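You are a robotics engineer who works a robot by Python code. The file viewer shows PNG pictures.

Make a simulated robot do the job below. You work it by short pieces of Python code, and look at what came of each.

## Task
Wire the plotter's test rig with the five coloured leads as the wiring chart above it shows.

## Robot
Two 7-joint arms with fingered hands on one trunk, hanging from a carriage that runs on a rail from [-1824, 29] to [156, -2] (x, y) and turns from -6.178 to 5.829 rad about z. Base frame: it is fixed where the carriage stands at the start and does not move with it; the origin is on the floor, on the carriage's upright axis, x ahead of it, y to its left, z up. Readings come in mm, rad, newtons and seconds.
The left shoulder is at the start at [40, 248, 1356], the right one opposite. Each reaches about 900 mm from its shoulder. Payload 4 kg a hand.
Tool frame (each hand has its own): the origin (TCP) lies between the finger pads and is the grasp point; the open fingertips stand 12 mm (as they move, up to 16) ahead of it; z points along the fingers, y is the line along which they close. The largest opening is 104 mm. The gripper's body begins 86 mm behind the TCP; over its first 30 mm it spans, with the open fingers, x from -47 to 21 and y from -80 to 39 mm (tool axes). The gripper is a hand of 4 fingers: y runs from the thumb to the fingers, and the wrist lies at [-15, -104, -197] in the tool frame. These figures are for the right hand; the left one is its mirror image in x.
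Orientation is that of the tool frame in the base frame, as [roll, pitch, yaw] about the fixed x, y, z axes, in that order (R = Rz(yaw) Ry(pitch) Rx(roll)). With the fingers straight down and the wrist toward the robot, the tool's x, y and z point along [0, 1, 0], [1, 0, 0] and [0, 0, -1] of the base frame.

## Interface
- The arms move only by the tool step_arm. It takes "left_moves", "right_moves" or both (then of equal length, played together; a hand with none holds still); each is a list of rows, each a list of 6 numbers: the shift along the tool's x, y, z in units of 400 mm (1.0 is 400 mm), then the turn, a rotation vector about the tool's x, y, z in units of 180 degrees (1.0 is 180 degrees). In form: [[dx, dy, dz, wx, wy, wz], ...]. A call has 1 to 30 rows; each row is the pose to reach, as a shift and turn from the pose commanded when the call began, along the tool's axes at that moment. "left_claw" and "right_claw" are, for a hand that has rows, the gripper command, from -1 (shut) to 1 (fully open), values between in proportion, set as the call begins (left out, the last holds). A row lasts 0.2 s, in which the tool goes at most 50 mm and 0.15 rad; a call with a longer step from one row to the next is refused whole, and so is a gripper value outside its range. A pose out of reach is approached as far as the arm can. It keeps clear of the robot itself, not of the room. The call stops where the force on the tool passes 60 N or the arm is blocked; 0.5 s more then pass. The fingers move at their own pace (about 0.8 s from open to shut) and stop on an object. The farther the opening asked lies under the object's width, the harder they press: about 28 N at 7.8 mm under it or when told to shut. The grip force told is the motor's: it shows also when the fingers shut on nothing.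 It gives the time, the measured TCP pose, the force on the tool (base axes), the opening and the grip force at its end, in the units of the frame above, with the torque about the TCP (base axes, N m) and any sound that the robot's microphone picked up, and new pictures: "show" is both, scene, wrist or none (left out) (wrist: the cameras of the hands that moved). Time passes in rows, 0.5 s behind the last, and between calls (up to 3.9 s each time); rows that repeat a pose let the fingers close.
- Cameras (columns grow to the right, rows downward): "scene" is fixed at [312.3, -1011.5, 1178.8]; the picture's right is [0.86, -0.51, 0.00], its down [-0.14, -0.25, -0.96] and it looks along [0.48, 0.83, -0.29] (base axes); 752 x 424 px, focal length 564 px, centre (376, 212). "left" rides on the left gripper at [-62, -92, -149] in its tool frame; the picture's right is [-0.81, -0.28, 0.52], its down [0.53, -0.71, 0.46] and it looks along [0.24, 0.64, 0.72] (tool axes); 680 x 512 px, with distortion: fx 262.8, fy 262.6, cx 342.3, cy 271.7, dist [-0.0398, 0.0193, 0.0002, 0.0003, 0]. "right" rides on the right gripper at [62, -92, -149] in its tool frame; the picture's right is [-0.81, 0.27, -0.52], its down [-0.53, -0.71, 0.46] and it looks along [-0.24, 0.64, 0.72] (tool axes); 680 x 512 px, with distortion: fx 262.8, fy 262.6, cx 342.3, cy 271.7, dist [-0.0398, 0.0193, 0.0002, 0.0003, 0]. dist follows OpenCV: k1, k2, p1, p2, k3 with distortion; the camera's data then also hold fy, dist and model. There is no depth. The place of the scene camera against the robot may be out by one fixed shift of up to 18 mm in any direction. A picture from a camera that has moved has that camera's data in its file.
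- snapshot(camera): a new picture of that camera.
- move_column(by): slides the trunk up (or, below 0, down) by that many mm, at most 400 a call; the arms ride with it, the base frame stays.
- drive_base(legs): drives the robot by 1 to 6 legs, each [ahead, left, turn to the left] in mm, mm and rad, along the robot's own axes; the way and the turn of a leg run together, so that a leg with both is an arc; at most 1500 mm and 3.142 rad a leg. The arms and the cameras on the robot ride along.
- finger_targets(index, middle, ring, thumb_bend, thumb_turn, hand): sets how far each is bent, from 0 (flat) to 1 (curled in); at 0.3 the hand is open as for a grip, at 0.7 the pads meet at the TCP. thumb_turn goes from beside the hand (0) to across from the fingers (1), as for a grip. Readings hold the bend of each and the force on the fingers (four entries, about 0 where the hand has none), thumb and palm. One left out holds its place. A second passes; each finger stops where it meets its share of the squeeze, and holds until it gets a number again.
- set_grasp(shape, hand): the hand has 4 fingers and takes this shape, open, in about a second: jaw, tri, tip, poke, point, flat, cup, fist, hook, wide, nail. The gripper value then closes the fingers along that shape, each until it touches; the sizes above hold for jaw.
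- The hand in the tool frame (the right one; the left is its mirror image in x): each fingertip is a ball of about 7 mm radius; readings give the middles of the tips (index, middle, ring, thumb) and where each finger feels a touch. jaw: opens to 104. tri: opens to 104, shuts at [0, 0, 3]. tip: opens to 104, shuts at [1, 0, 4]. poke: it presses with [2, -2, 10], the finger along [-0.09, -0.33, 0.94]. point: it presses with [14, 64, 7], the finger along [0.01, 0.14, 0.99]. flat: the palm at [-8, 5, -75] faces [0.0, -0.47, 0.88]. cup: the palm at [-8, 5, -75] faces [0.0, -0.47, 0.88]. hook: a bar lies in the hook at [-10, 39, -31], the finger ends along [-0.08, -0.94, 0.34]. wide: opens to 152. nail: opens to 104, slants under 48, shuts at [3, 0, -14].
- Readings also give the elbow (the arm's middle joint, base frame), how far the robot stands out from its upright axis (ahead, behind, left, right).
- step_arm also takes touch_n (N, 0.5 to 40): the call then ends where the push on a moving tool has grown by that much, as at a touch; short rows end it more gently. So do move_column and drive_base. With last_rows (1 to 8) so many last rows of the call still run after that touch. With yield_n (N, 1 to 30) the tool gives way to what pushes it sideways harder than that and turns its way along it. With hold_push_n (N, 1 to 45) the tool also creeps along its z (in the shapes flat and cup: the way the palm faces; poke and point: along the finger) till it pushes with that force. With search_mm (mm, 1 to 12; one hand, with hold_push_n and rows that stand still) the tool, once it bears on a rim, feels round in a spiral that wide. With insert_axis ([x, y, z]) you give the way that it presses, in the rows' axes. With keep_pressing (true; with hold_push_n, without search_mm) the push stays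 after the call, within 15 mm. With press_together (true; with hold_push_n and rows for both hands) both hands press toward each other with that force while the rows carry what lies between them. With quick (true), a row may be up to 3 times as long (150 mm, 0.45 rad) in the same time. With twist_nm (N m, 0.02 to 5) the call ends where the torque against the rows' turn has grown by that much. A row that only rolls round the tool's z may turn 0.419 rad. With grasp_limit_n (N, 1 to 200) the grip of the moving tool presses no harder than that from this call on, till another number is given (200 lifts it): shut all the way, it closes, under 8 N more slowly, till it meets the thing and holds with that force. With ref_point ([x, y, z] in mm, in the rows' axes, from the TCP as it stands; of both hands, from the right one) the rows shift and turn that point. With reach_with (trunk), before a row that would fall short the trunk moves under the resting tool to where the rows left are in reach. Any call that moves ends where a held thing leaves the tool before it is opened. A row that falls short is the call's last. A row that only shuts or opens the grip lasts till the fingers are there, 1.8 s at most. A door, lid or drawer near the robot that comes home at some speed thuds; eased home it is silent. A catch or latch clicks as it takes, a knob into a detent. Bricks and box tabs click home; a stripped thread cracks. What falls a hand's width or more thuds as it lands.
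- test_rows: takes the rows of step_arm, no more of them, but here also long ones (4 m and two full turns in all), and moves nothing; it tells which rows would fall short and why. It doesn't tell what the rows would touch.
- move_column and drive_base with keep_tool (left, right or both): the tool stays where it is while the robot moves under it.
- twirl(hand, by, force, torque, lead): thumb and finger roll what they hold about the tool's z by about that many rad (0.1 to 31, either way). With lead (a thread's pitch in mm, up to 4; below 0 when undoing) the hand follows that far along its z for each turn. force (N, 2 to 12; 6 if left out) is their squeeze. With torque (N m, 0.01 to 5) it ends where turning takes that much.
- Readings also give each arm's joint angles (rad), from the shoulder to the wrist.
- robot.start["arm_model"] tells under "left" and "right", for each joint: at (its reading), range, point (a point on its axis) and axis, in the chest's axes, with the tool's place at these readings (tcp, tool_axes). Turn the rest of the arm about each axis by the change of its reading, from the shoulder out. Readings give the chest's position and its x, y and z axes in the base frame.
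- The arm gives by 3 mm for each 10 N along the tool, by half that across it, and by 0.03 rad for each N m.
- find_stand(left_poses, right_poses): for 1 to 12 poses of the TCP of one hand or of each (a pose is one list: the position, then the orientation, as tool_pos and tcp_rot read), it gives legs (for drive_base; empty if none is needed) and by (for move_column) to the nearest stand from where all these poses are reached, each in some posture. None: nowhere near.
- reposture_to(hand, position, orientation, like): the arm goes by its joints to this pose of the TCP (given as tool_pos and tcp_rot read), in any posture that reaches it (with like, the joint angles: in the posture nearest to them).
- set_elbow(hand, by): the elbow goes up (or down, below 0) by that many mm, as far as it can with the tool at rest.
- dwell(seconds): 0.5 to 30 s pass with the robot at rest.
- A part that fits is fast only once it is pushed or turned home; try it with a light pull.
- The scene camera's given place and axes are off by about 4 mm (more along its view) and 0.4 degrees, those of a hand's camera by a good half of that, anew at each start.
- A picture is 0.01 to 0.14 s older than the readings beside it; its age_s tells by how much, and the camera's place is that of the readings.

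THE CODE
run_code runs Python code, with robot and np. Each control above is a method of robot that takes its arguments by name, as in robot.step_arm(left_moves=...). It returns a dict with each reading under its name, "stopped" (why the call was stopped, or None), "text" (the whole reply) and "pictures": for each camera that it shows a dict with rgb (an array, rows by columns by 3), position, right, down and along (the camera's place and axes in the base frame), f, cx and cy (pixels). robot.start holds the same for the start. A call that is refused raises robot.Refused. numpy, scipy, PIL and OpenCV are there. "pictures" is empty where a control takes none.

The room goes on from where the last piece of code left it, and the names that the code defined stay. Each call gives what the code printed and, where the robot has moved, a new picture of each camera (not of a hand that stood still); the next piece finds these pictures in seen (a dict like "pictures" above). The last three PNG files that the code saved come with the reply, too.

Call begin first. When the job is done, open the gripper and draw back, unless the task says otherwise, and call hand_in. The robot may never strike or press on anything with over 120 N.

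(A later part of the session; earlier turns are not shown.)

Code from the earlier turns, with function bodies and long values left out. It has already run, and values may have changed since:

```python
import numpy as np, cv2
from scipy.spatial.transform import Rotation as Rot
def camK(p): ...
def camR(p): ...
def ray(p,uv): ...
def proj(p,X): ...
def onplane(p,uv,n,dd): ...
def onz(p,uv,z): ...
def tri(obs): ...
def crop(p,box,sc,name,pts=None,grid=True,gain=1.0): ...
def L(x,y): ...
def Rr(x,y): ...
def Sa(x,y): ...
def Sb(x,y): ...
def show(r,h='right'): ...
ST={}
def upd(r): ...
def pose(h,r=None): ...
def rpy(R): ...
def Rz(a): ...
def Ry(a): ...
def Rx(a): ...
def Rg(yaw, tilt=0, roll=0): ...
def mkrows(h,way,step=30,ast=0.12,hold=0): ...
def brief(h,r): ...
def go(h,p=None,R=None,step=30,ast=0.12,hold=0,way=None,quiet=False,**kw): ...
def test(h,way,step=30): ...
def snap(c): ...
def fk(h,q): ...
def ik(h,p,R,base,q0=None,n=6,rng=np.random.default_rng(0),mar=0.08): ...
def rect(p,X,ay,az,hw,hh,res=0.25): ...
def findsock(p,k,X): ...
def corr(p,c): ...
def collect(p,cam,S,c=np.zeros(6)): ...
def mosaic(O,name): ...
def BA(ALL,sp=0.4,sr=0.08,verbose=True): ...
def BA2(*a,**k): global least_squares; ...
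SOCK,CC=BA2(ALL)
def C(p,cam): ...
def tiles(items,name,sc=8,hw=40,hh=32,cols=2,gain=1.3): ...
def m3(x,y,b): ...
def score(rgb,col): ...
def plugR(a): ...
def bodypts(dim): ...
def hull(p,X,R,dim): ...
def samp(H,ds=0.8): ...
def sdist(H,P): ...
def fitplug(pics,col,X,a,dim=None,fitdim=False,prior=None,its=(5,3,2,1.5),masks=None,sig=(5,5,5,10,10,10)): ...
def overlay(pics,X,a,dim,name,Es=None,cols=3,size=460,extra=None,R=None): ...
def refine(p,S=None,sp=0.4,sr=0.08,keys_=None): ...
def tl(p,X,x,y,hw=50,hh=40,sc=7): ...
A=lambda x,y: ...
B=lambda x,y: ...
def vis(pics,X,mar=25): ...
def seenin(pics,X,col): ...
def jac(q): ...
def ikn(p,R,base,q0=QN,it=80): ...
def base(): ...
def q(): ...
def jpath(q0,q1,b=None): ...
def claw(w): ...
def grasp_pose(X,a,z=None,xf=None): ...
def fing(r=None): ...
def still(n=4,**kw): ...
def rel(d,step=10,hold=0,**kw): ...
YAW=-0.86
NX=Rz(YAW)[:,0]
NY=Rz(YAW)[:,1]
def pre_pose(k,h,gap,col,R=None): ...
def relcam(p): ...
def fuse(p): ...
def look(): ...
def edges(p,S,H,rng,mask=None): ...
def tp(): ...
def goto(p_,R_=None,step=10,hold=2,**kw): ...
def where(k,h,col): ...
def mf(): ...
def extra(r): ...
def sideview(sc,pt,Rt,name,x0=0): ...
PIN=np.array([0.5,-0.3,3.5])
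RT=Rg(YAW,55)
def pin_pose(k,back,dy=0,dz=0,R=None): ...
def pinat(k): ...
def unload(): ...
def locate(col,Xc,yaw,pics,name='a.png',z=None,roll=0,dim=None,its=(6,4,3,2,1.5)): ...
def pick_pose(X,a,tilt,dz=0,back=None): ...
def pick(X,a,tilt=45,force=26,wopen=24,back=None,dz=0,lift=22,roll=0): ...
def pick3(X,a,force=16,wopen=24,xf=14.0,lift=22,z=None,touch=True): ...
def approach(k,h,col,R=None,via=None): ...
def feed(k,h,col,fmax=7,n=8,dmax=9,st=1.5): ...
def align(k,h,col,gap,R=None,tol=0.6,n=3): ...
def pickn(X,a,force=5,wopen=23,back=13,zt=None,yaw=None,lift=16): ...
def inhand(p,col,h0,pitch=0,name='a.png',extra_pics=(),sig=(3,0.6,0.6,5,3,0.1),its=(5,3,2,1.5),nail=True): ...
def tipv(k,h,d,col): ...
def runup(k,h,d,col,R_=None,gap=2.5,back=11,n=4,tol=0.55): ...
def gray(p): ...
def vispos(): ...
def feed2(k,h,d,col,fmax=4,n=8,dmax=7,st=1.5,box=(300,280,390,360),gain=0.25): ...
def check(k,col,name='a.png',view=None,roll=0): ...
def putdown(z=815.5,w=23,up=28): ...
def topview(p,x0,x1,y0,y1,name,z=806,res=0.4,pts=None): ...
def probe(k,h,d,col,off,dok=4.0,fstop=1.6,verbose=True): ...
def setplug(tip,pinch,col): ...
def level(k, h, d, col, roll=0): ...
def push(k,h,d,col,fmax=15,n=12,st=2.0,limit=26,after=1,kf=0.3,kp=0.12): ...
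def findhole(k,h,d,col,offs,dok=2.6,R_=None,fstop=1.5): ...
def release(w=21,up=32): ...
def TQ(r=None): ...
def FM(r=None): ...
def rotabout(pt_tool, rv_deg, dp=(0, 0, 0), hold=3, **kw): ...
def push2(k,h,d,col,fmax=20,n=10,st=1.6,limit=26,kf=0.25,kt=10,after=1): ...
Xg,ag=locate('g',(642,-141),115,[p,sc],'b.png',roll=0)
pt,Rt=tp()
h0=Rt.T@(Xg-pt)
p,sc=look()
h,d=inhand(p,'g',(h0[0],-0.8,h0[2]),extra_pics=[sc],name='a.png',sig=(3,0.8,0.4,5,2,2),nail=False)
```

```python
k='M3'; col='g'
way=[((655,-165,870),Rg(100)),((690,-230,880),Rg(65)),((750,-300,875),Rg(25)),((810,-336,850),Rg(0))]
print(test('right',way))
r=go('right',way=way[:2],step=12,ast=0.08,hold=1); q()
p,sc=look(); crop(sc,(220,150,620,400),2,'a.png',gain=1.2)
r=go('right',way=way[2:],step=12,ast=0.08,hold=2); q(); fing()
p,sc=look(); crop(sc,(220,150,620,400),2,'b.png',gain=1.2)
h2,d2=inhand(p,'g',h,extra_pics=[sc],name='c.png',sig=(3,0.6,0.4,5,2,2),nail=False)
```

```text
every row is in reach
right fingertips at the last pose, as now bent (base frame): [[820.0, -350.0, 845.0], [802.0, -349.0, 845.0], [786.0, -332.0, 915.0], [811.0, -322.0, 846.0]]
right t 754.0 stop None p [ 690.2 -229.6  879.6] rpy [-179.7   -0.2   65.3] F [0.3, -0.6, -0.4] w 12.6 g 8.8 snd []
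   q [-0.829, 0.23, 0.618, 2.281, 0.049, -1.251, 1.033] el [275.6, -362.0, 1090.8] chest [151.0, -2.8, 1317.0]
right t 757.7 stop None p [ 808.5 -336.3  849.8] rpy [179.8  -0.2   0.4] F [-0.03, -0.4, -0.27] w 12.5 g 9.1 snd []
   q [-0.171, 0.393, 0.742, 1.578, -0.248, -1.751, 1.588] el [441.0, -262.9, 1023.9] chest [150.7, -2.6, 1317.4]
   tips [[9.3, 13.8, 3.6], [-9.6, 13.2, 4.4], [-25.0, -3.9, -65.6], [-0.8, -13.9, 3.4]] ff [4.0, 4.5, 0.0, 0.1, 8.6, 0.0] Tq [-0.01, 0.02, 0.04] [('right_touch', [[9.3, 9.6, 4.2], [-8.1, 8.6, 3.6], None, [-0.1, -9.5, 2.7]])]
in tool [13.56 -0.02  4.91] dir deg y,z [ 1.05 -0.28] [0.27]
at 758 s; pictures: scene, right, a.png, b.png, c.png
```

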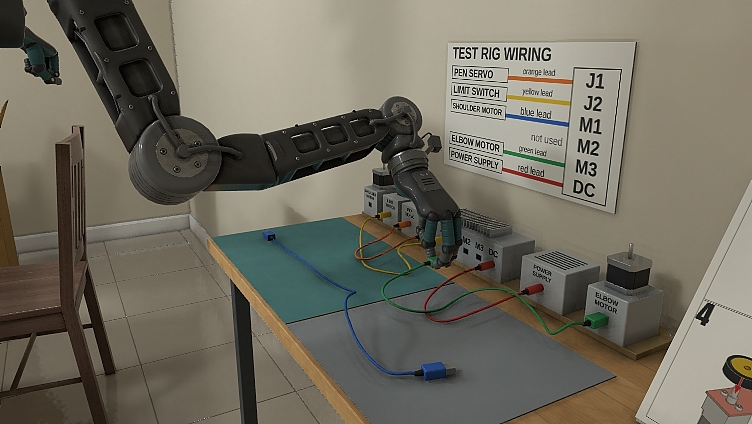

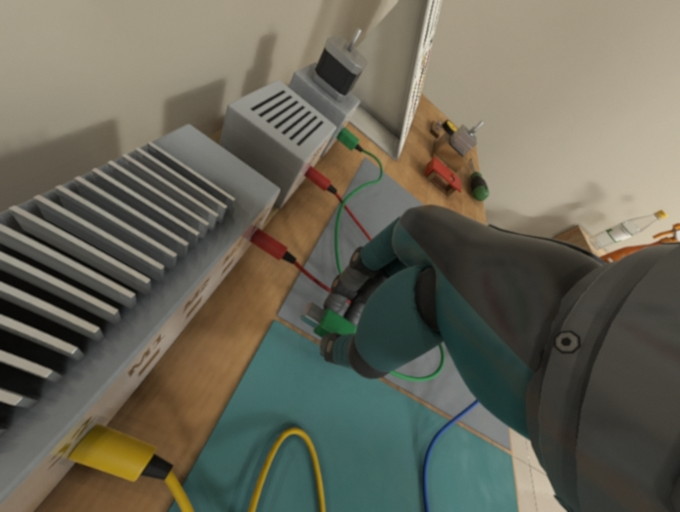

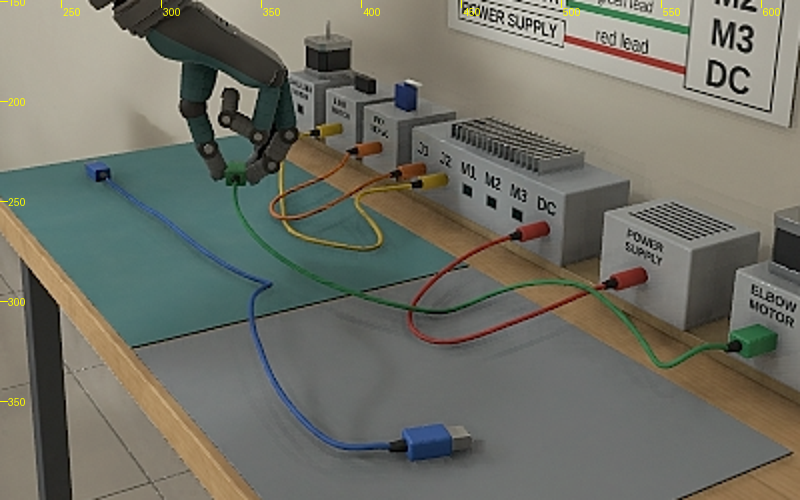

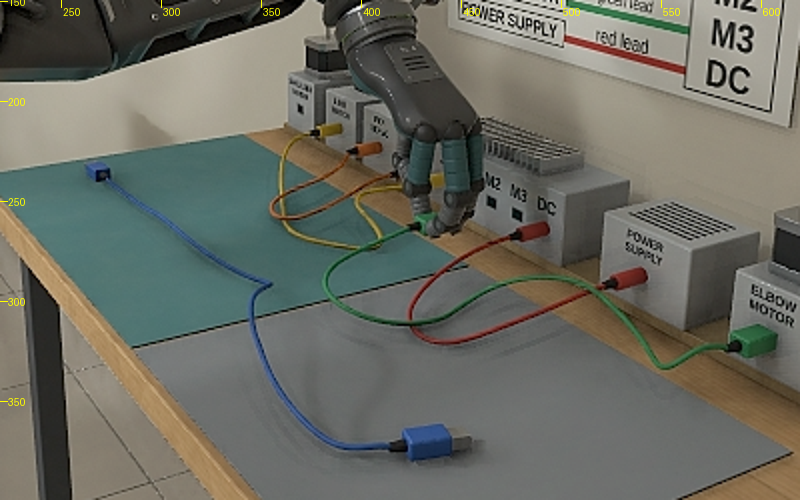

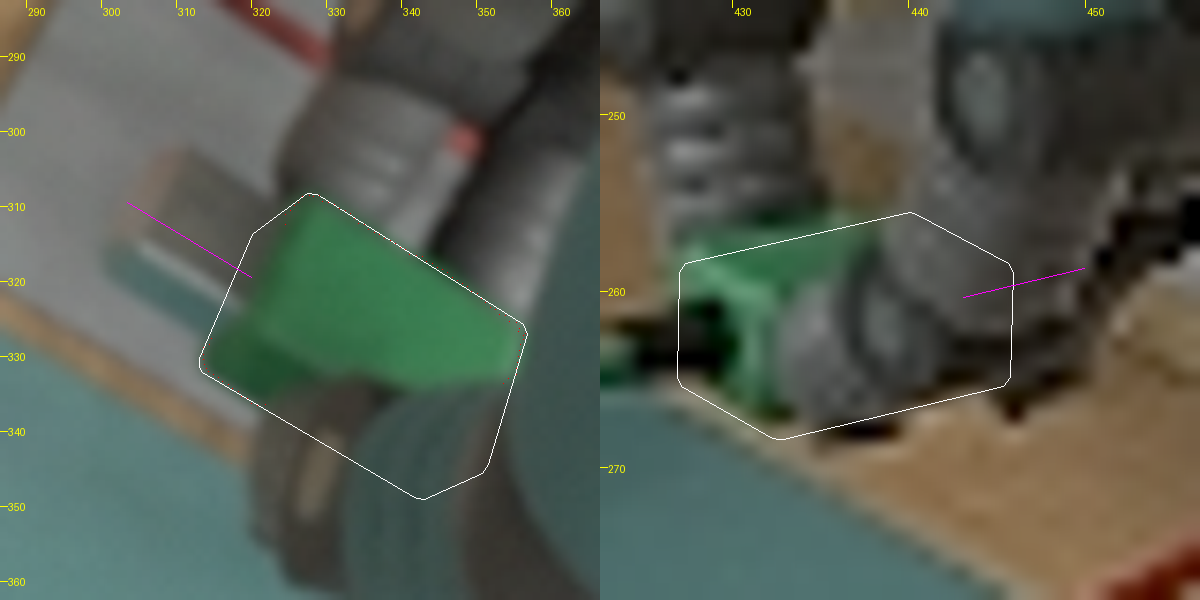

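```python
crop(p,(310,240,390,330),11,'a.png',gain=1.8)
crop(sc,(405,220,475,280),13,'b.png',gain=1.6)
print(ST['right_bend'], ST['right_fingertips'])
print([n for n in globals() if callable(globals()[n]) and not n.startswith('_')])
```

```text
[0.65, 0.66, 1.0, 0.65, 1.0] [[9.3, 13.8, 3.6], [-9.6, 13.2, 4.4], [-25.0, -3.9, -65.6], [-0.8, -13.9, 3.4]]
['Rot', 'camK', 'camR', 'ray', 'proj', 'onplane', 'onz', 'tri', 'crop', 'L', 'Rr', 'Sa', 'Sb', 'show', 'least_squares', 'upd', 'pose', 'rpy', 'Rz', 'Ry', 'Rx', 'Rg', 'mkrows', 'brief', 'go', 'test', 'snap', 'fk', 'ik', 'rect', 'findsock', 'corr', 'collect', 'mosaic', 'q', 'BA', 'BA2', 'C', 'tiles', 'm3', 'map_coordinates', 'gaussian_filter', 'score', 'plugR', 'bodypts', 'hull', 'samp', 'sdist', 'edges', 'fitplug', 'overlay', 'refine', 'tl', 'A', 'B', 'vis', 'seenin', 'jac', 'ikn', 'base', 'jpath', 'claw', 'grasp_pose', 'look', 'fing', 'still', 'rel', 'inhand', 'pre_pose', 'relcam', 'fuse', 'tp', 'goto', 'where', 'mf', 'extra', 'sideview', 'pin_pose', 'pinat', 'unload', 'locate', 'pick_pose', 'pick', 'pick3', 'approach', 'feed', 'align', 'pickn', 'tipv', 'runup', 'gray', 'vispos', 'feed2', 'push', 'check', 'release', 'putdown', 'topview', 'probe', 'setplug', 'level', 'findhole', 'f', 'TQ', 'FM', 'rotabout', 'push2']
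at 758 s; pictures: a.png, b.png
```

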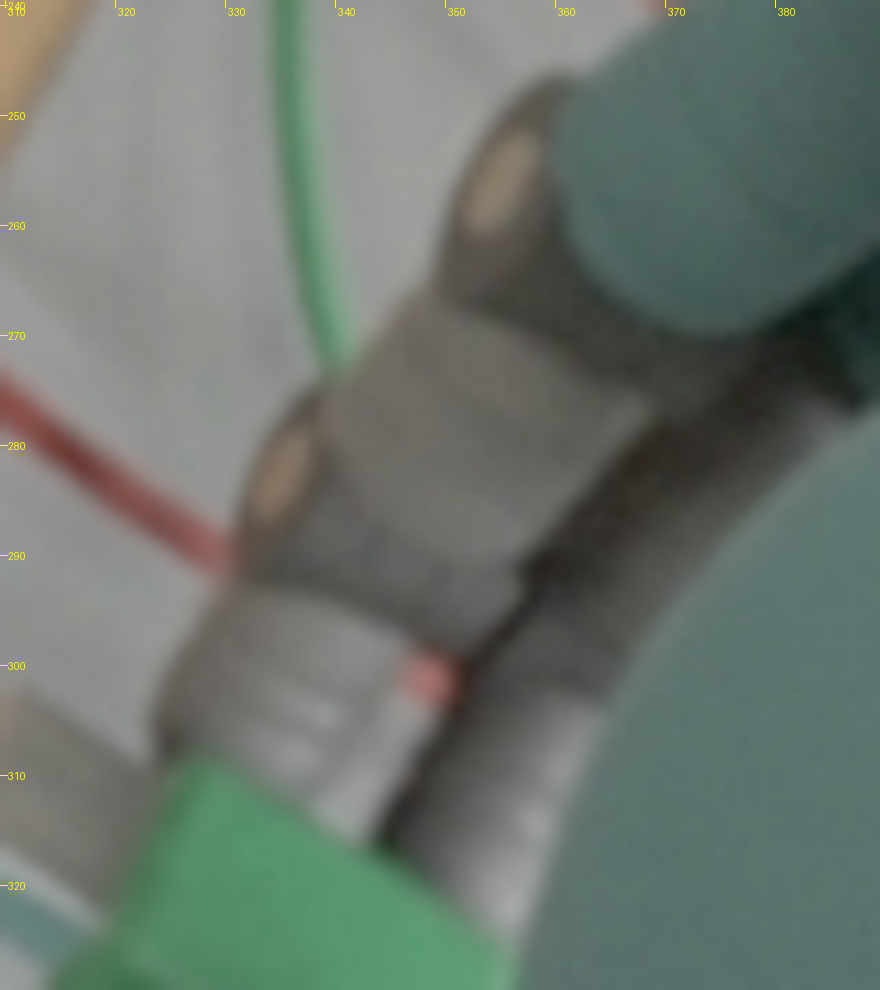

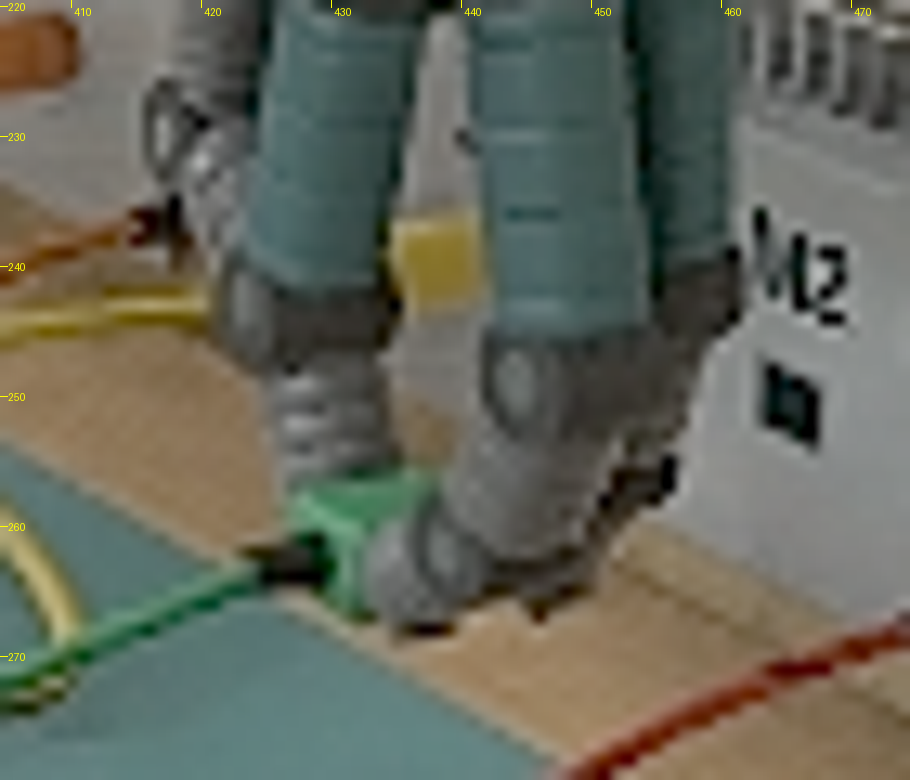

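```python
pt,Rt=p['tool']
def ontoolx(pic,uv,x):
    dv=Rt.T@ray(pic,uv); o=Rt.T@(np.array(pic['position'])-pt); t=(x-o[0])/dv[0]; return o+t*dv
try:
    print(ray(p,(335.3,283)))
except Exception as e: print(e)
for x in (16,17,18,19):
    print(x,'index DIP',ontoolx(p,(335.3,283),x),'PIP',ontoolx(p,(355.3,256),x))
for x in (-15,-16,-17,-18):
    print(x,'middle DIP',ontoolx(sc,(438.3,262),x),'PIP',ontoolx(sc,(444,249),x))
```

```text
(array([ 870.03, -247.44,  997.51]), array([-0.24, -0.61, -0.76]))
Traceback (most recent call last):
  File "code124", line 8, in <module>
    print(x,'index DIP',ontoolx(p,(335.3,283),x),'PIP',ontoolx(p,(355.3,256),x))
                        ~~~~~~~^^^^^^^^^^^^^^^^^
  File "code124", line 3, in ontoolx
    dv=Rt.T@ray(pic,uv); o=Rt.T@(np.array(pic['position'])-pt); t=(x-o[0])/dv[0]; return o+t*dv
       ~~~~^~~~~~~~~~~~
ValueError: matmul: Input operand 1 has a mismatch in its core dimension 0, with gufunc signature (n?,k),(k,m?)->(n?,m?) (size 2 is different from 3)
at 758 s; pictures: none, as the robot has not moved
```

```python
def ontoolx(pic,uv,x):
    o,dv=ray(pic,uv); dv=Rt.T@dv; o=Rt.T@(o-pt); t=(x-o[0])/dv[0]; return o+t*dv
for x in (16,17,18,19):
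    print(x,'index DIP',ontoolx(p,(335.3,283),x),'PIP',ontoolx(p,(355.3,256),x))
for x in (-15,-16,-17,-18):
    print(x,'middle DIP',ontoolx(sc,(438.3,262),x),'PIP',ontoolx(sc,(444,249),x))
```

```text
16 index DIP [16.   26.77 -4.42] PIP [ 16.    41.01 -24.3 ]
17 index DIP [17.   24.3  -7.52] PIP [ 17.    38.24 -26.97]
18 index DIP [ 18.    21.83 -10.61] PIP [ 18.    35.46 -29.64]
19 index DIP [ 19.    19.36 -13.71] PIP [ 19.    32.69 -32.3 ]
-15 middle DIP [-15.    25.2   -6.69] PIP [-15.    38.3  -31.81]
-16 middle DIP [-16.    26.52  -7.34] PIP [-16.    39.59 -32.4 ]
-17 middle DIP [-17.    27.84  -7.99] PIP [-17.    40.88 -33.  ]
-18 middle DIP [-18.    29.15  -8.64] PIP [-18.    42.17 -33.6 ]
at 758 s; pictures: none, as the robot has not moved
```

```python
h=np.array([13.7,-0.6,4.1]); d=np.array([1,0.014,-0.005]); d/=np.linalg.norm(d)
def Rroll(deg,yaw=YAW): return Rot.from_rotvec(NX*np.radians(deg)).as_matrix()@Rg(yaw)
R_=Rroll(-3,YAW+0.8); tipt=h+d*13.5
pg=SOCK[k]-NX*5-R_@tipt
print(pg,test('right',[(pg+[0,0,10],R_),(pg+NX*15,R_)]))
r=goto(pg+[-15,1,10],R_,step=8,quiet=True)
r=goto(pg+[0,0,8],R_,step=5); q(); print(tipv(k,h,d,col))
r=goto(pg,None,step=1.5,hold=3,touch_n=1.2); fing(); print(tipv(k,h,d,col))
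p,sc=look(); crop(p,(270,240,390,360),7,'a.png',gain=1.5); crop(sc,(440,220,520,290),11,'b.png',gain=1.5)
```

```text
[ 859.99 -338.92  841.32] every row is in reach
right fingertips at the last pose, as now bent (base frame): [[885.0, -354.0, 838.0], [867.0, -353.0, 838.0], [852.0, -332.0, 907.0], [877.0, -326.0, 838.0]]
right t 760.5 stop None p [ 860.5 -339.   848.6] rpy [176.8  -0.1  -0.3] F [0.19, 0.21, -0.33] w 12.5 g 9.2 snd []
   q [-0.021, 0.503, 0.667, 1.34, -0.298, -1.702, 1.614] el [495.9, -249.4, 1042.5] chest [150.8, -2.7, 1317.4]
[-4.55 -0.75  7.75]
right t 762.5 stop None p [ 861.2 -338.7  842.3] rpy [176.8  -0.1  -0.3] F [0.06, 0.1, -0.33] w 12.5 g 9.7 snd []
   tips [[9.3, 13.8, 3.6], [-9.6, 13.2, 4.4], [-25.0, -3.9, -65.6], [-0.8, -13.9, 3.4]] ff [4.0, 4.5, 0.0, 0.1, 8.4, 0.1] Tq [-0.02, -0.04, 0.0] [('right_touch', [[9.3, 9.2, 3.7], [-9.2, 7.9, 3.8], None, [0.2, -8.5, 2.6]])]
[-4.23  0.29  0.85]
at 763 s; pictures: scene, right, a.png, b.png
```

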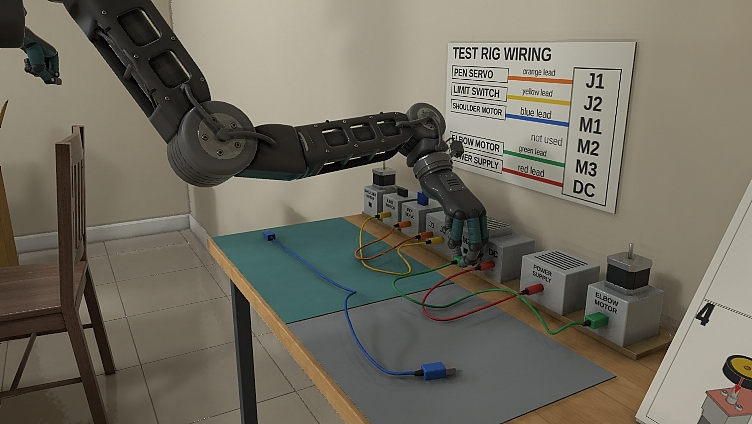

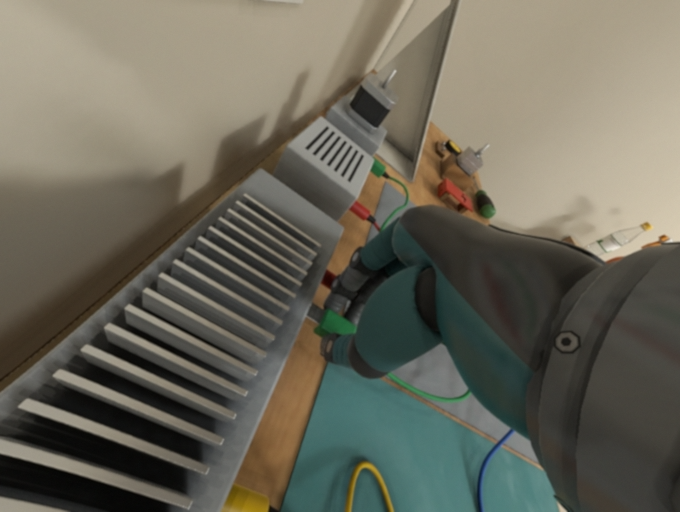

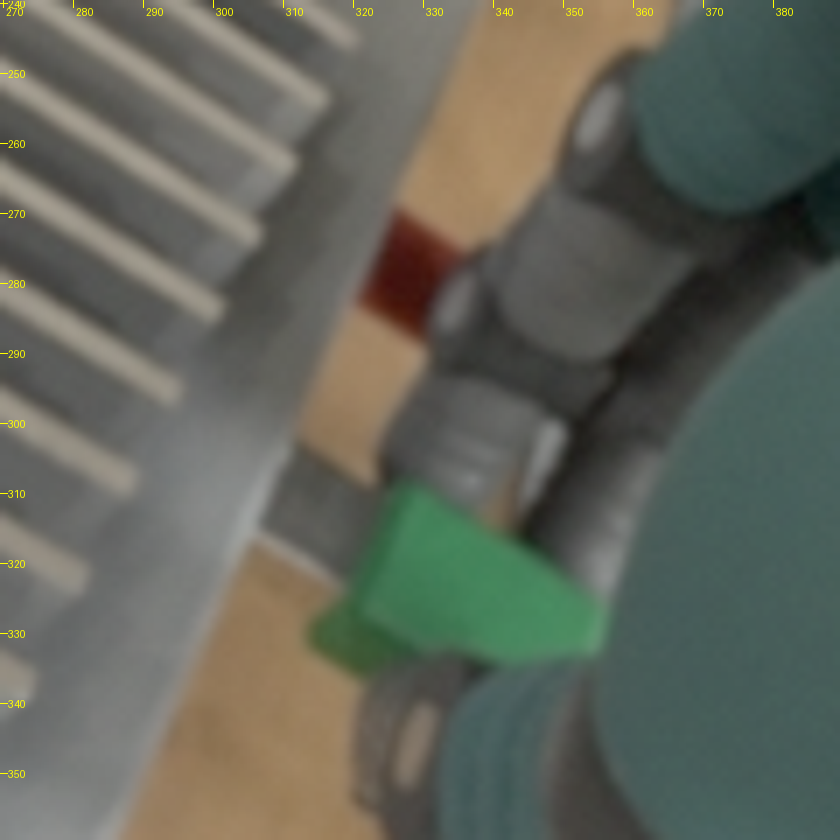

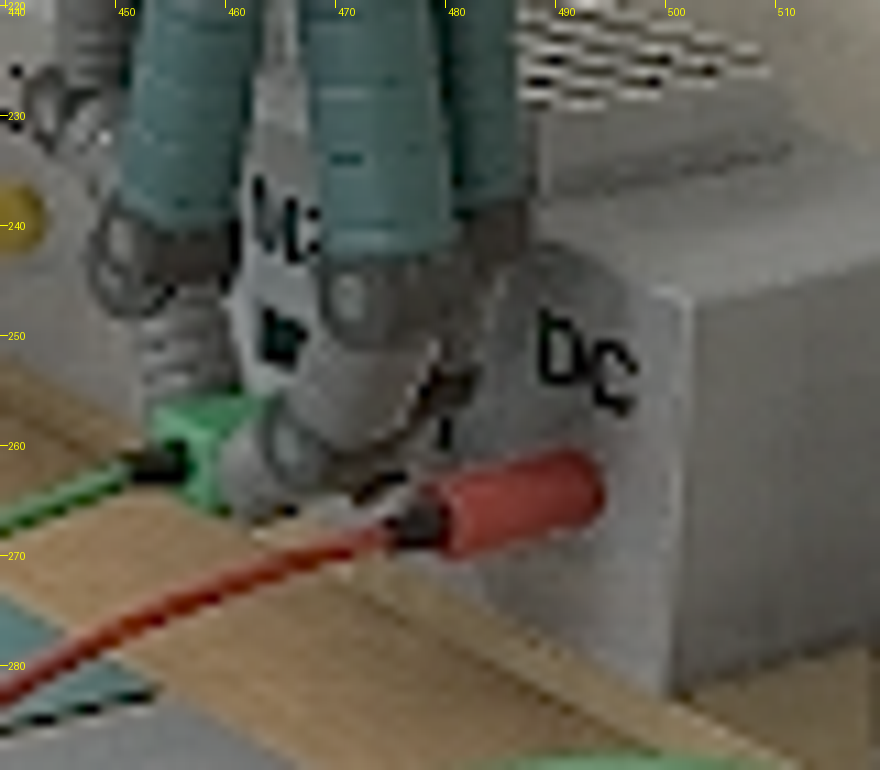

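```python
dep=probe(k,h,d,col,(0,0),dok=6,fstop=1.8); fing()
p,sc=look(); crop(p,(270,240,390,360),7,'a.png',gain=1.5); crop(sc,(440,220,520,290),11,'b.png',gain=1.5)
```

```text
probe [0. 0.] -> depth 3.91 lat [-0.31 -0.56] F [-2.63 -0.48  0.99] g 9.0
   tips [[9.3, 13.8, 3.6], [-9.6, 13.2, 4.4], [-25.0, -3.9, -65.6], [-0.9, -13.3, 3.4]] ff [4.2, 5.5, 0.0, 0.1, 8.8, 0.1] Tq [0.01, -0.03, 0.0] [('right_touch', [[8.3, 8.4, 4.9], [-8.7, 8.0, 4.3], None, [-0.8, -10.0, 3.1]])]
at 768 s; pictures: scene, right, a.png, b.png
```

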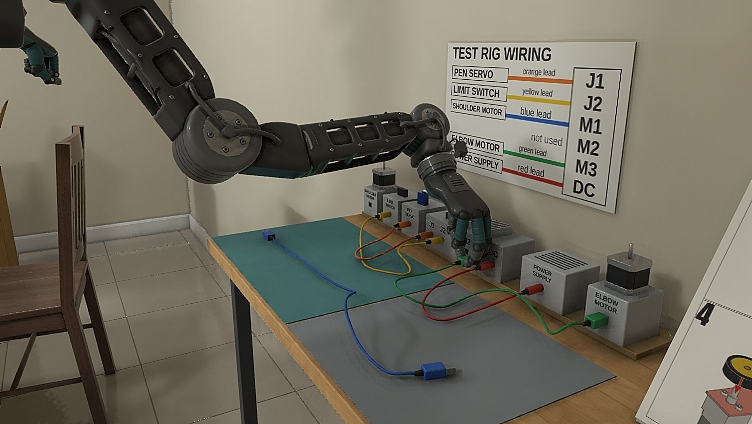

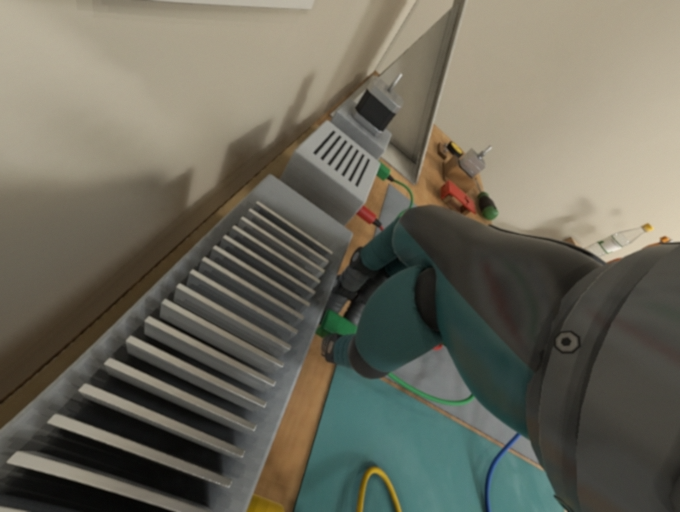

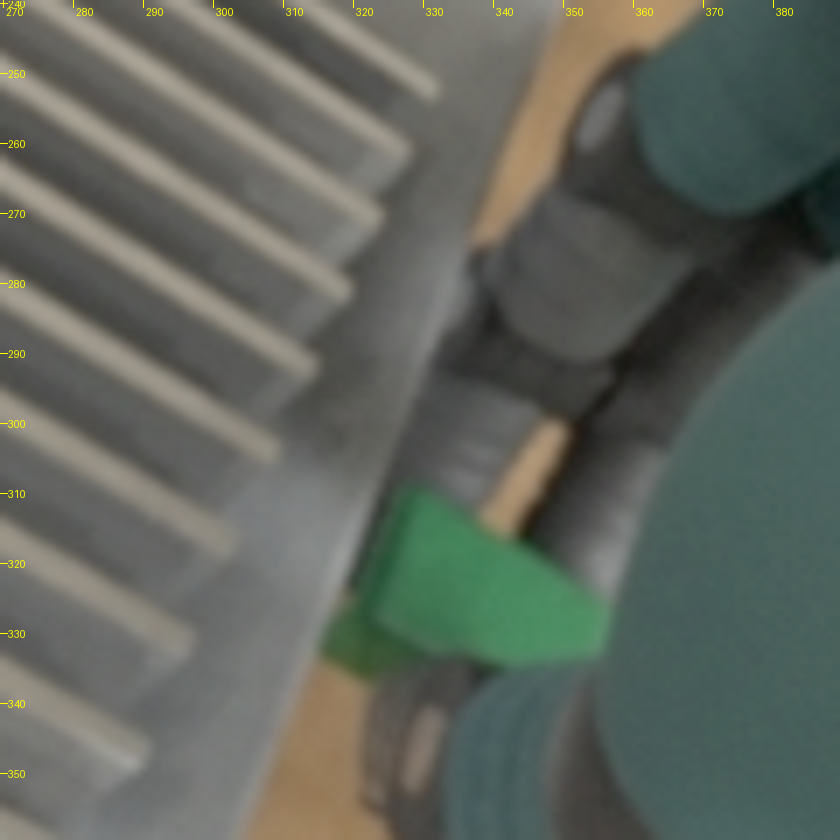

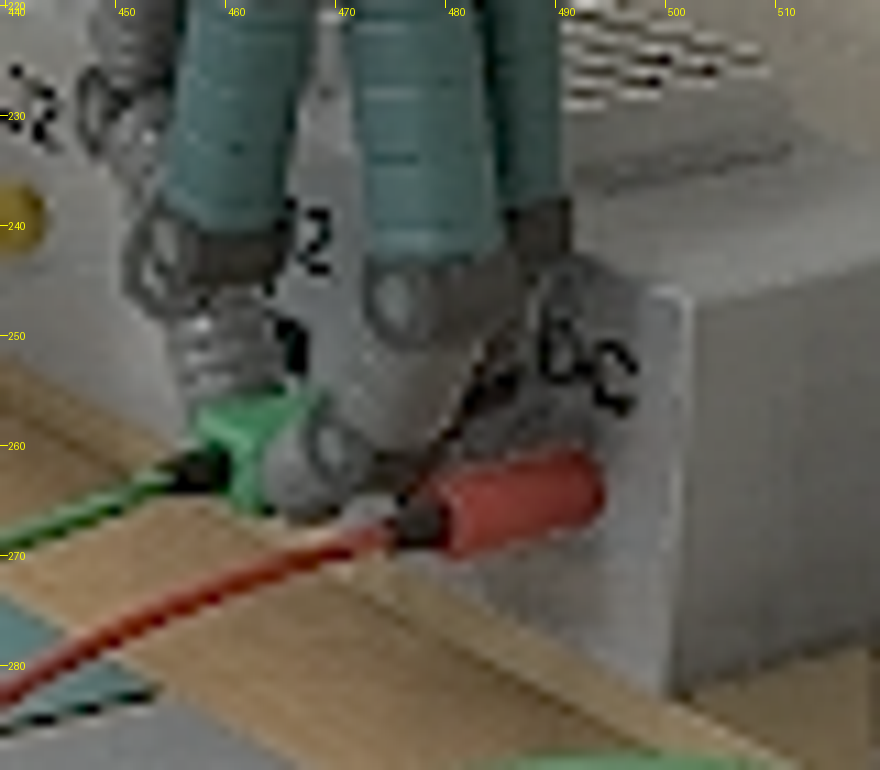

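```python
r=rotabout(h,NX*1.2,dp=(0,0,0.3)); print(FM(),TQ(),tipv(k,h,d,col))
s=push2(k,h,d,col,fmax=7.5,n=7,st=1.4,limit=16); fing()
p,sc=look(); crop(p,(270,240,390,360),7,'a.png',gain=1.5); crop(sc,(440,220,520,290),11,'b.png',gain=1.5)
```

```text
[-1.37  0.4   0.81] [ 0.01 -0.04  0.  ] [ 3.85  0.49 -0.95]
0 tip [ 5.18  0.84 -0.11] F [-2.55  0.32  0.89] tc [0.04 0.02 0.  ] w 11.6 g 15.8 None None
1 tip [ 5.73  0.64 -0.36] F [-3.89  0.2   0.97] tc [-0.01  0.01 -0.06] w 11.5 g 15.9 None None
2 tip [7.23 1.03 0.81] F [-4.73  0.51  1.04] tc [ 0.01  0.01 -0.  ] w 11.5 g 15.8 None None
3 tip [8.87 0.11 0.96] F [-3.55  0.84  0.57] tc [-0.   -0.03 -0.05] w 11.5 g 16.3 None None
4 tip [9.08 0.33 1.03] F [-4.65 -0.33  0.96] tc [ 0.02 -0.01 -0.06] w 11.5 g 16.0 None None
5 tip [9.26 0.63 0.3 ] F [-6.21  0.13  1.59] tc [-0.   -0.03  0.01] w 11.5 g 16.6 None None
6 tip [10.   -0.93  0.07] F [-8.72  0.99  1.66] tc [-0.06 -0.05 -0.09] w 11.5 g 15.8 None None
   tips [[7.8, 12.9, 3.7], [-9.5, 13.1, 4.1], [-25.0, -3.9, -65.6], [-1.1, -12.9, 2.9]] ff [9.6, 9.0, 0.0, 0.0, 16.7, 0.0] Tq [-0.06, -0.04, -0.07] [('right_touch', [[7.9, 9.2, 3.5], [-9.8, 7.9, 3.9], None, [-1.2, -9.3, 3.2]])]
at 776 s; pictures: scene, right, a.png, b.png
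```

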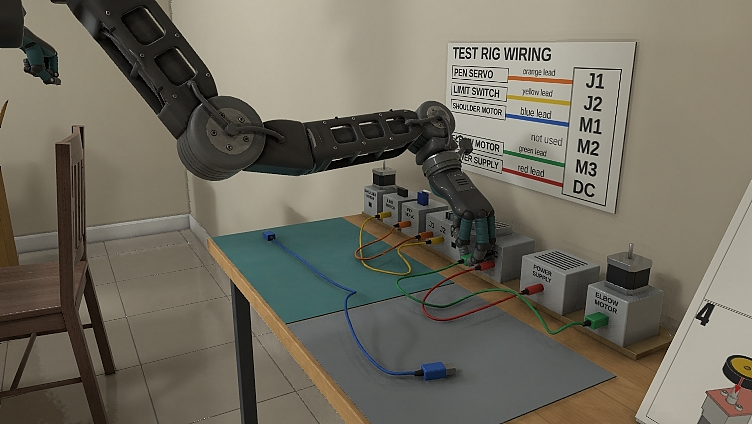

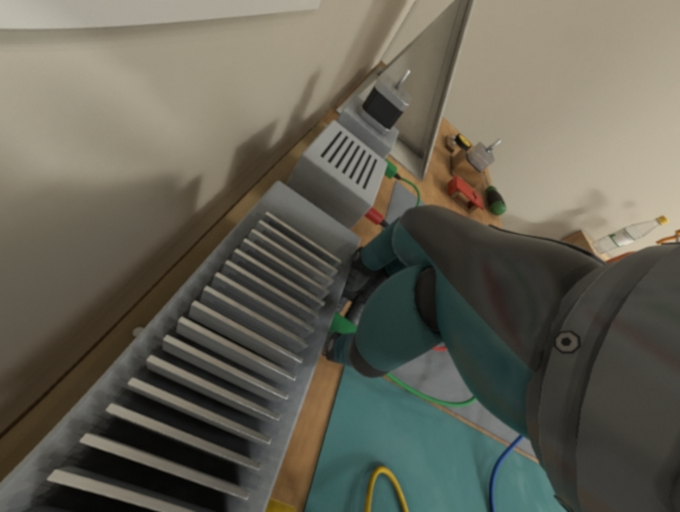

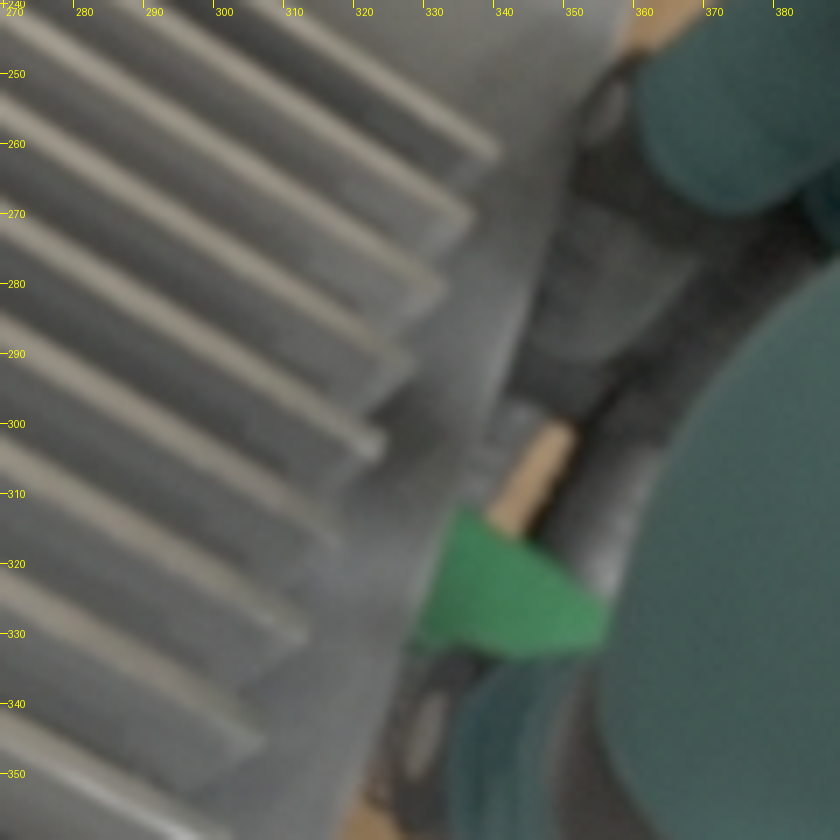

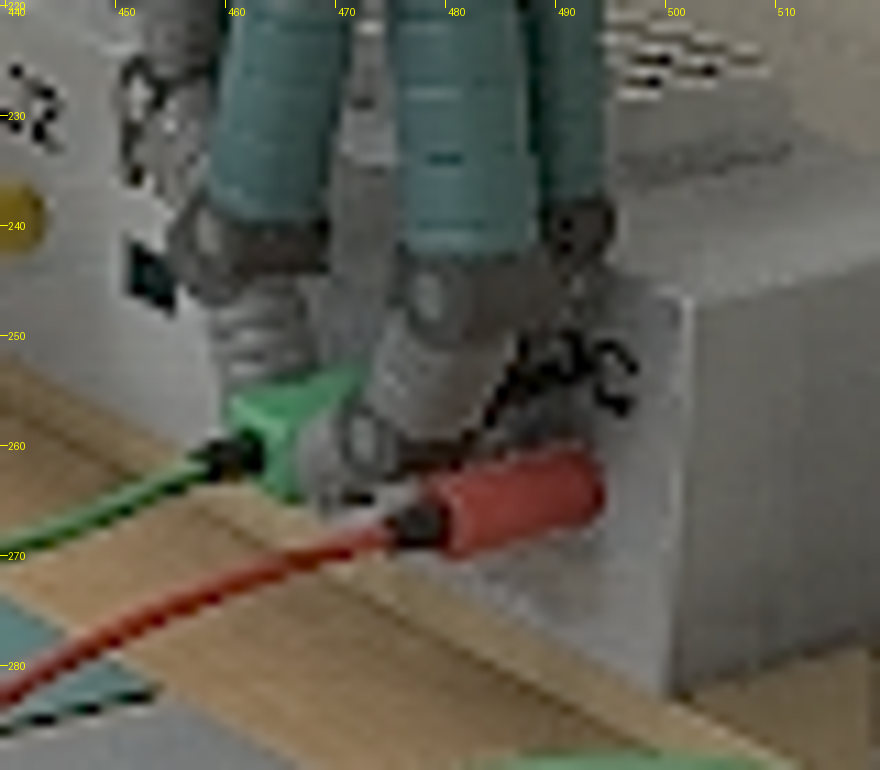

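```python
unload(); r=rel(-NX*0.8,hold=2,quiet=True); print(FM())
p0,R0=pose('right')
r=go('right',way=[(p0+[0,0.6,0.6],None),(p0+[0,1.5,2],None),(p0+[-1,1.5,6],None),(p0+[-3,1.5,16],None),(p0+[-10,1.5,32],None)],step=3,claw=claw(20),hold=1); fing()
check('M3','g',view=((800,-374,878),Rg(30,10)))
```

```text
right t 776.7 stop None p [ 874.8 -338.3  842.6] rpy [178.9  -0.4  -0.7] F [-2.68, 1.09, 0.32] w 11.5 g 15.6 snd []
[-0.41  0.92 -0.27]
right t 781.2 stop None p [ 865.6 -337.9  874.4] rpy [178.9  -0.4  -0.7] F [-0.2, 0.6, 0.2] w 19.4 g 0.1 snd []
   tips [[8.5, 17.0, 4.2], [-8.0, 16.4, 3.8], [-25.8, -7.0, -56.3], [0.0, -17.0, 2.0]] ff [0.0, 0.1, 0.0, 0.0, 0.0, 0.0] Tq [0.0, -0.02, -0.01] [('right_touch', [[8.6, 9.3, 4.0], [-8.7, 8.1, 4.1], None, [-0.4, -8.7, 3.1]])]
M3 front vs socket [-5.27  0.59 -0.21] [-3.86  1.78  1.04] [0.22, 0.43]
at 783 s; pictures: scene, right, a.png
```

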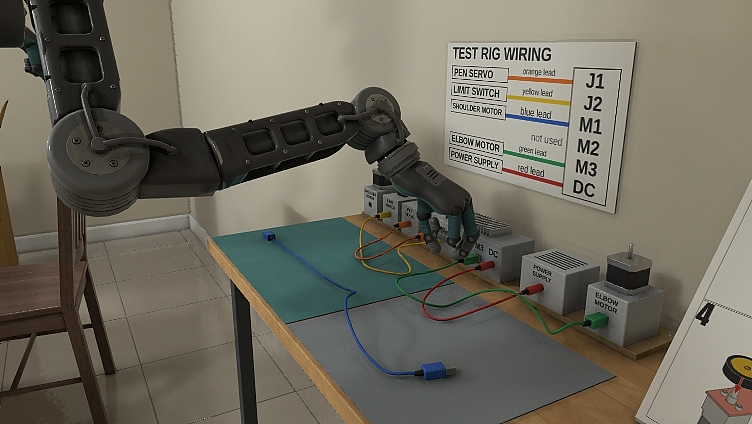

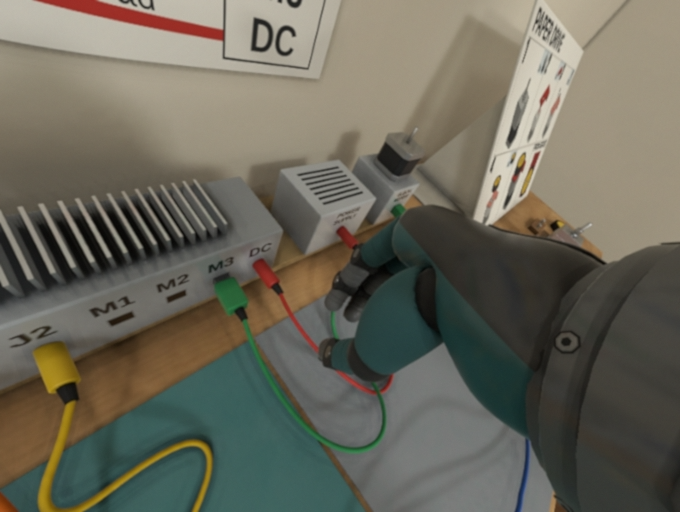

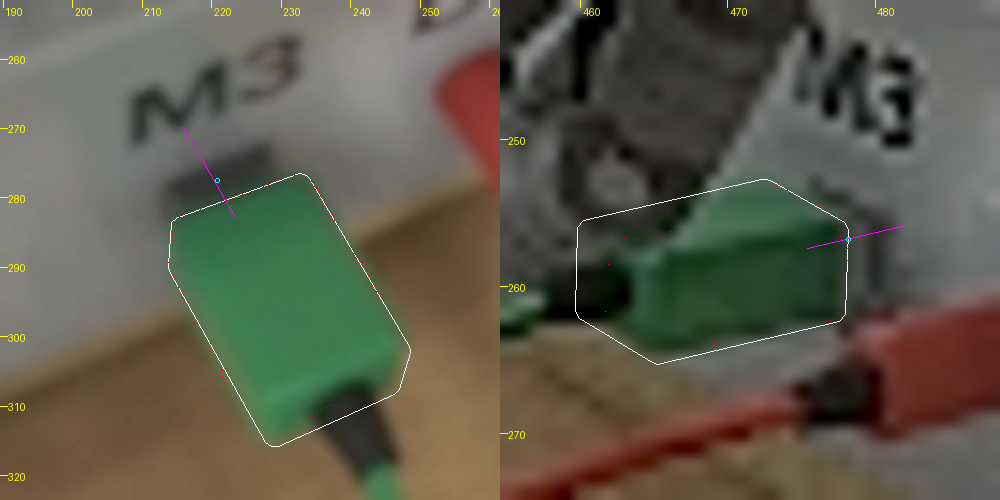

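```python
r=go('right',(800,-345,895),Rg(10,20),step=15,hold=1,quiet=True)
r=upd(robot.set_grasp(shape='tip',hand='right'))
print(RT, test('right',[(pin_pose(k,41,0.8,25),RT),(pin_pose(k,41,0.8,0),RT),(pin_pose(k,25,0.8,0),RT)]))
r=go('right',pin_pose(k,46,0.8,35),RT,step=12,ast=0.1,claw=claw(13),hold=1); q()
r=goto(pin_pose(k,41,0.8,14),RT,step=6); fing(); print(pinat(k))
p,sc=look(); crop(p,(270,240,390,360),7,'a.png',gain=1.5); crop(sc,(425,220,505,290),11,'b.png',gain=1.5)
```

```text
[[ 0.57 -0.02  0.82]
 [-0.01 -1.   -0.01]
 [ 0.82  0.   -0.57]] every row is in reach
right fingertips at the last pose, as now bent (base frame): [[865.0, -394.0, 837.0], [822.0, -332.0, 857.0], [803.0, -329.0, 851.0], [865.0, -278.0, 838.0]]
right t 787.1 stop None p [ 842.4 -335.5  873.2] rpy [-179.7  -54.8   -1. ] F [0.1, -0.2, 0.4] w 12.0 g 0.1 snd []
   q [-0.503, 0.222, 0.649, 1.777, -0.595, -1.026, 2.541] el [332.4, -299.3, 1033.7] chest [151.7, -1.9, 1318.1]
right t 788.4 stop None p [ 846.9 -337.6  852.8] rpy [179.2 -54.9  -0.1] F [0.18, -0.25, 0.31] w 12.0 g 0.2 snd []
   tips [[0.7, 12.2, 4.2], [-9.0, -3.1, -46.4], [-25.8, -7.0, -56.3], [0.5, -14.3, 3.8]] ff [0.0, 0.1, 0.0, 0.0, 0.0, 0.0] Tq [0.03, -0.02, 0.03] [('right_touch', [[8.6, 9.3, 4.0], [-8.7, 8.1, 4.1], None, [-0.4, -8.7, 3.1]])]
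[-41.6    0.53  14.35]
at 788 s; pictures: scene, right, a.png, b.png
```

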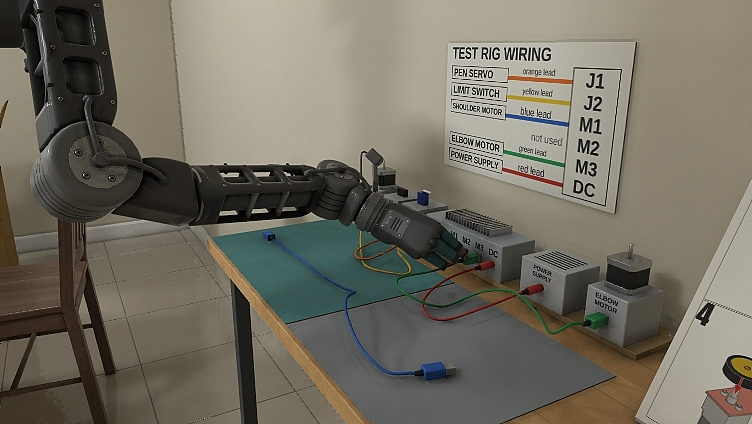

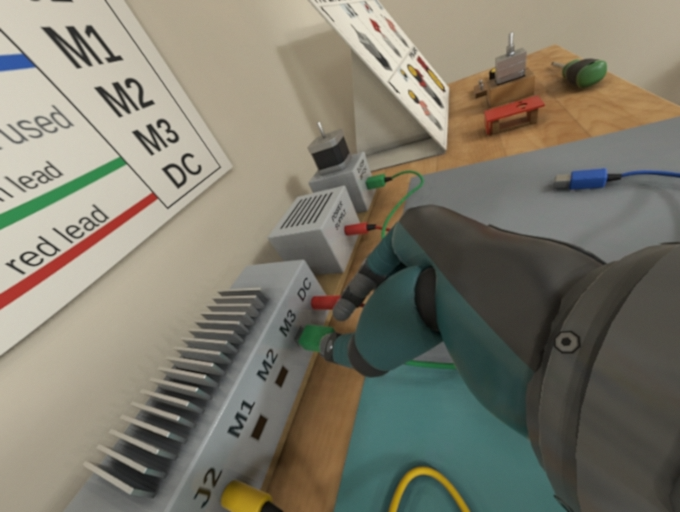

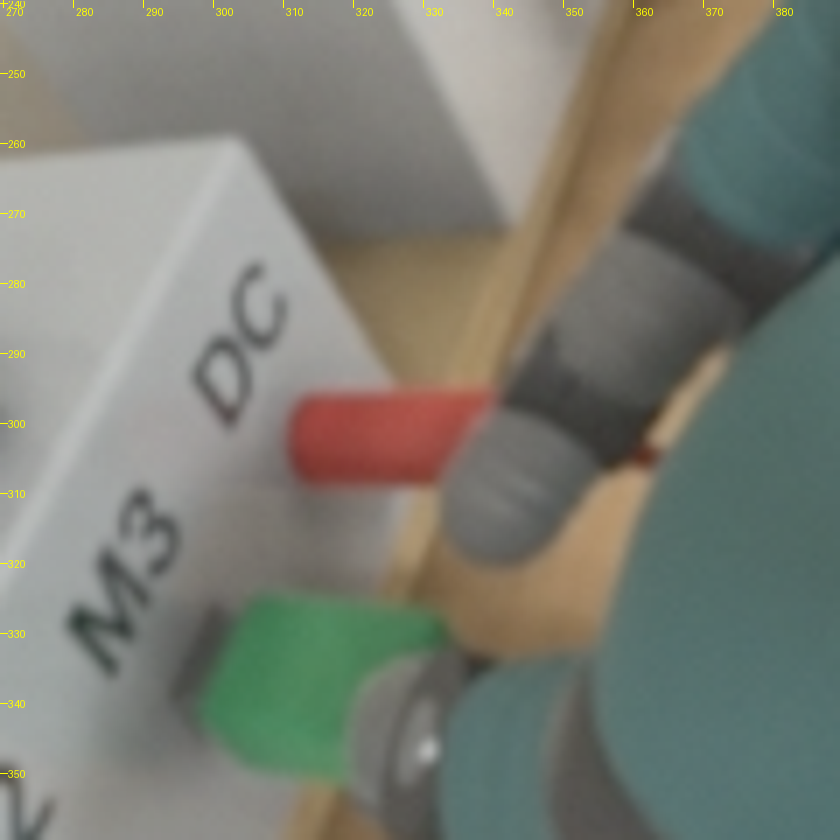

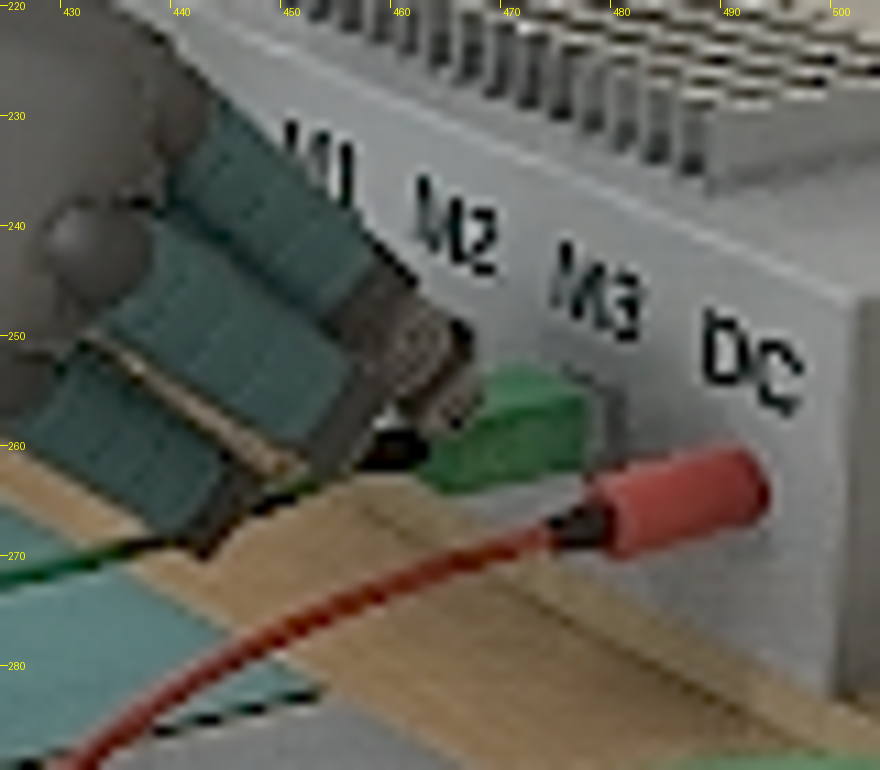

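```python
PIN2=np.array([0.6,-1.0,4.0]); PIN_old=PIN.copy(); PIN=PIN2
r=goto(pin_pose(k,41.5,0.8,0),RT,step=1.5,hold=2,touch_n=2.0); fing(); print(pinat(k))
v=pinat(k)
if abs(v[1]-0.8)>0.7 or abs(v[2])>0.7:
    r=rel(NY*(0.8-v[1])+np.array([0,0,-v[2]]),step=1.5,hold=2); print(pinat(k))
r=still(5,claw=claw(5),grasp_limit_n=26); fing(); print(pinat(k))
p,sc=look(); crop(p,(270,240,390,360),7,'a.png',gain=1.5); crop(sc,(425,220,505,290),11,'b.png',gain=1.5)
```

```text
right t 791.0 stop None p [ 848.6 -337.9  836.8] rpy [180.  -55.1  -0.8] F [-0.36, 0.52, 0.24] w 12.0 g 0.1 snd []
   tips [[0.7, 12.2, 4.2], [-9.0, -3.1, -46.4], [-25.8, -7.0, -56.3], [0.5, -14.3, 3.8]] ff [0.0, 0.0, 0.0, 0.0, 0.0, 0.0] Tq [-0.01, -0.03, 0.01] [('right_touch', [[8.6, 9.3, 4.0], [-8.7, 8.1, 4.1], None, [-0.4, -8.7, 3.1]])]
[-39.66   0.95  -1.22]
right t 791.7 stop None p [ 847.3 -340.8  841. ] rpy [179.9 -55.2  -0.7] F [0.4, 0.26, -0.03] w 12.0 g 0.1 snd []
[-40.76  -0.75   1.92]
right t 793.6 stop None p [ 847.2 -340.8  841. ] rpy [179.9 -55.2  -0.7] F [-0.24, 0.4, 0.82] w 7.9 g 4.6 snd []
   tips [[1.6, 5.3, 2.3], [-8.9, -3.2, -54.7], [-24.5, -7.0, -61.1], [1.0, -5.8, 1.1]] ff [0.8, 0.0, 0.0, 0.0, 1.2, 0.1] Tq [-0.02, 0.04, 0.0] [('right_touch', [[-1.6, 1.8, 5.8], None, None, [-2.1, -1.0, 5.6]])]
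[-40.81  -0.7    1.97]
at 794 s; pictures: scene, right, a.png, b.png
```

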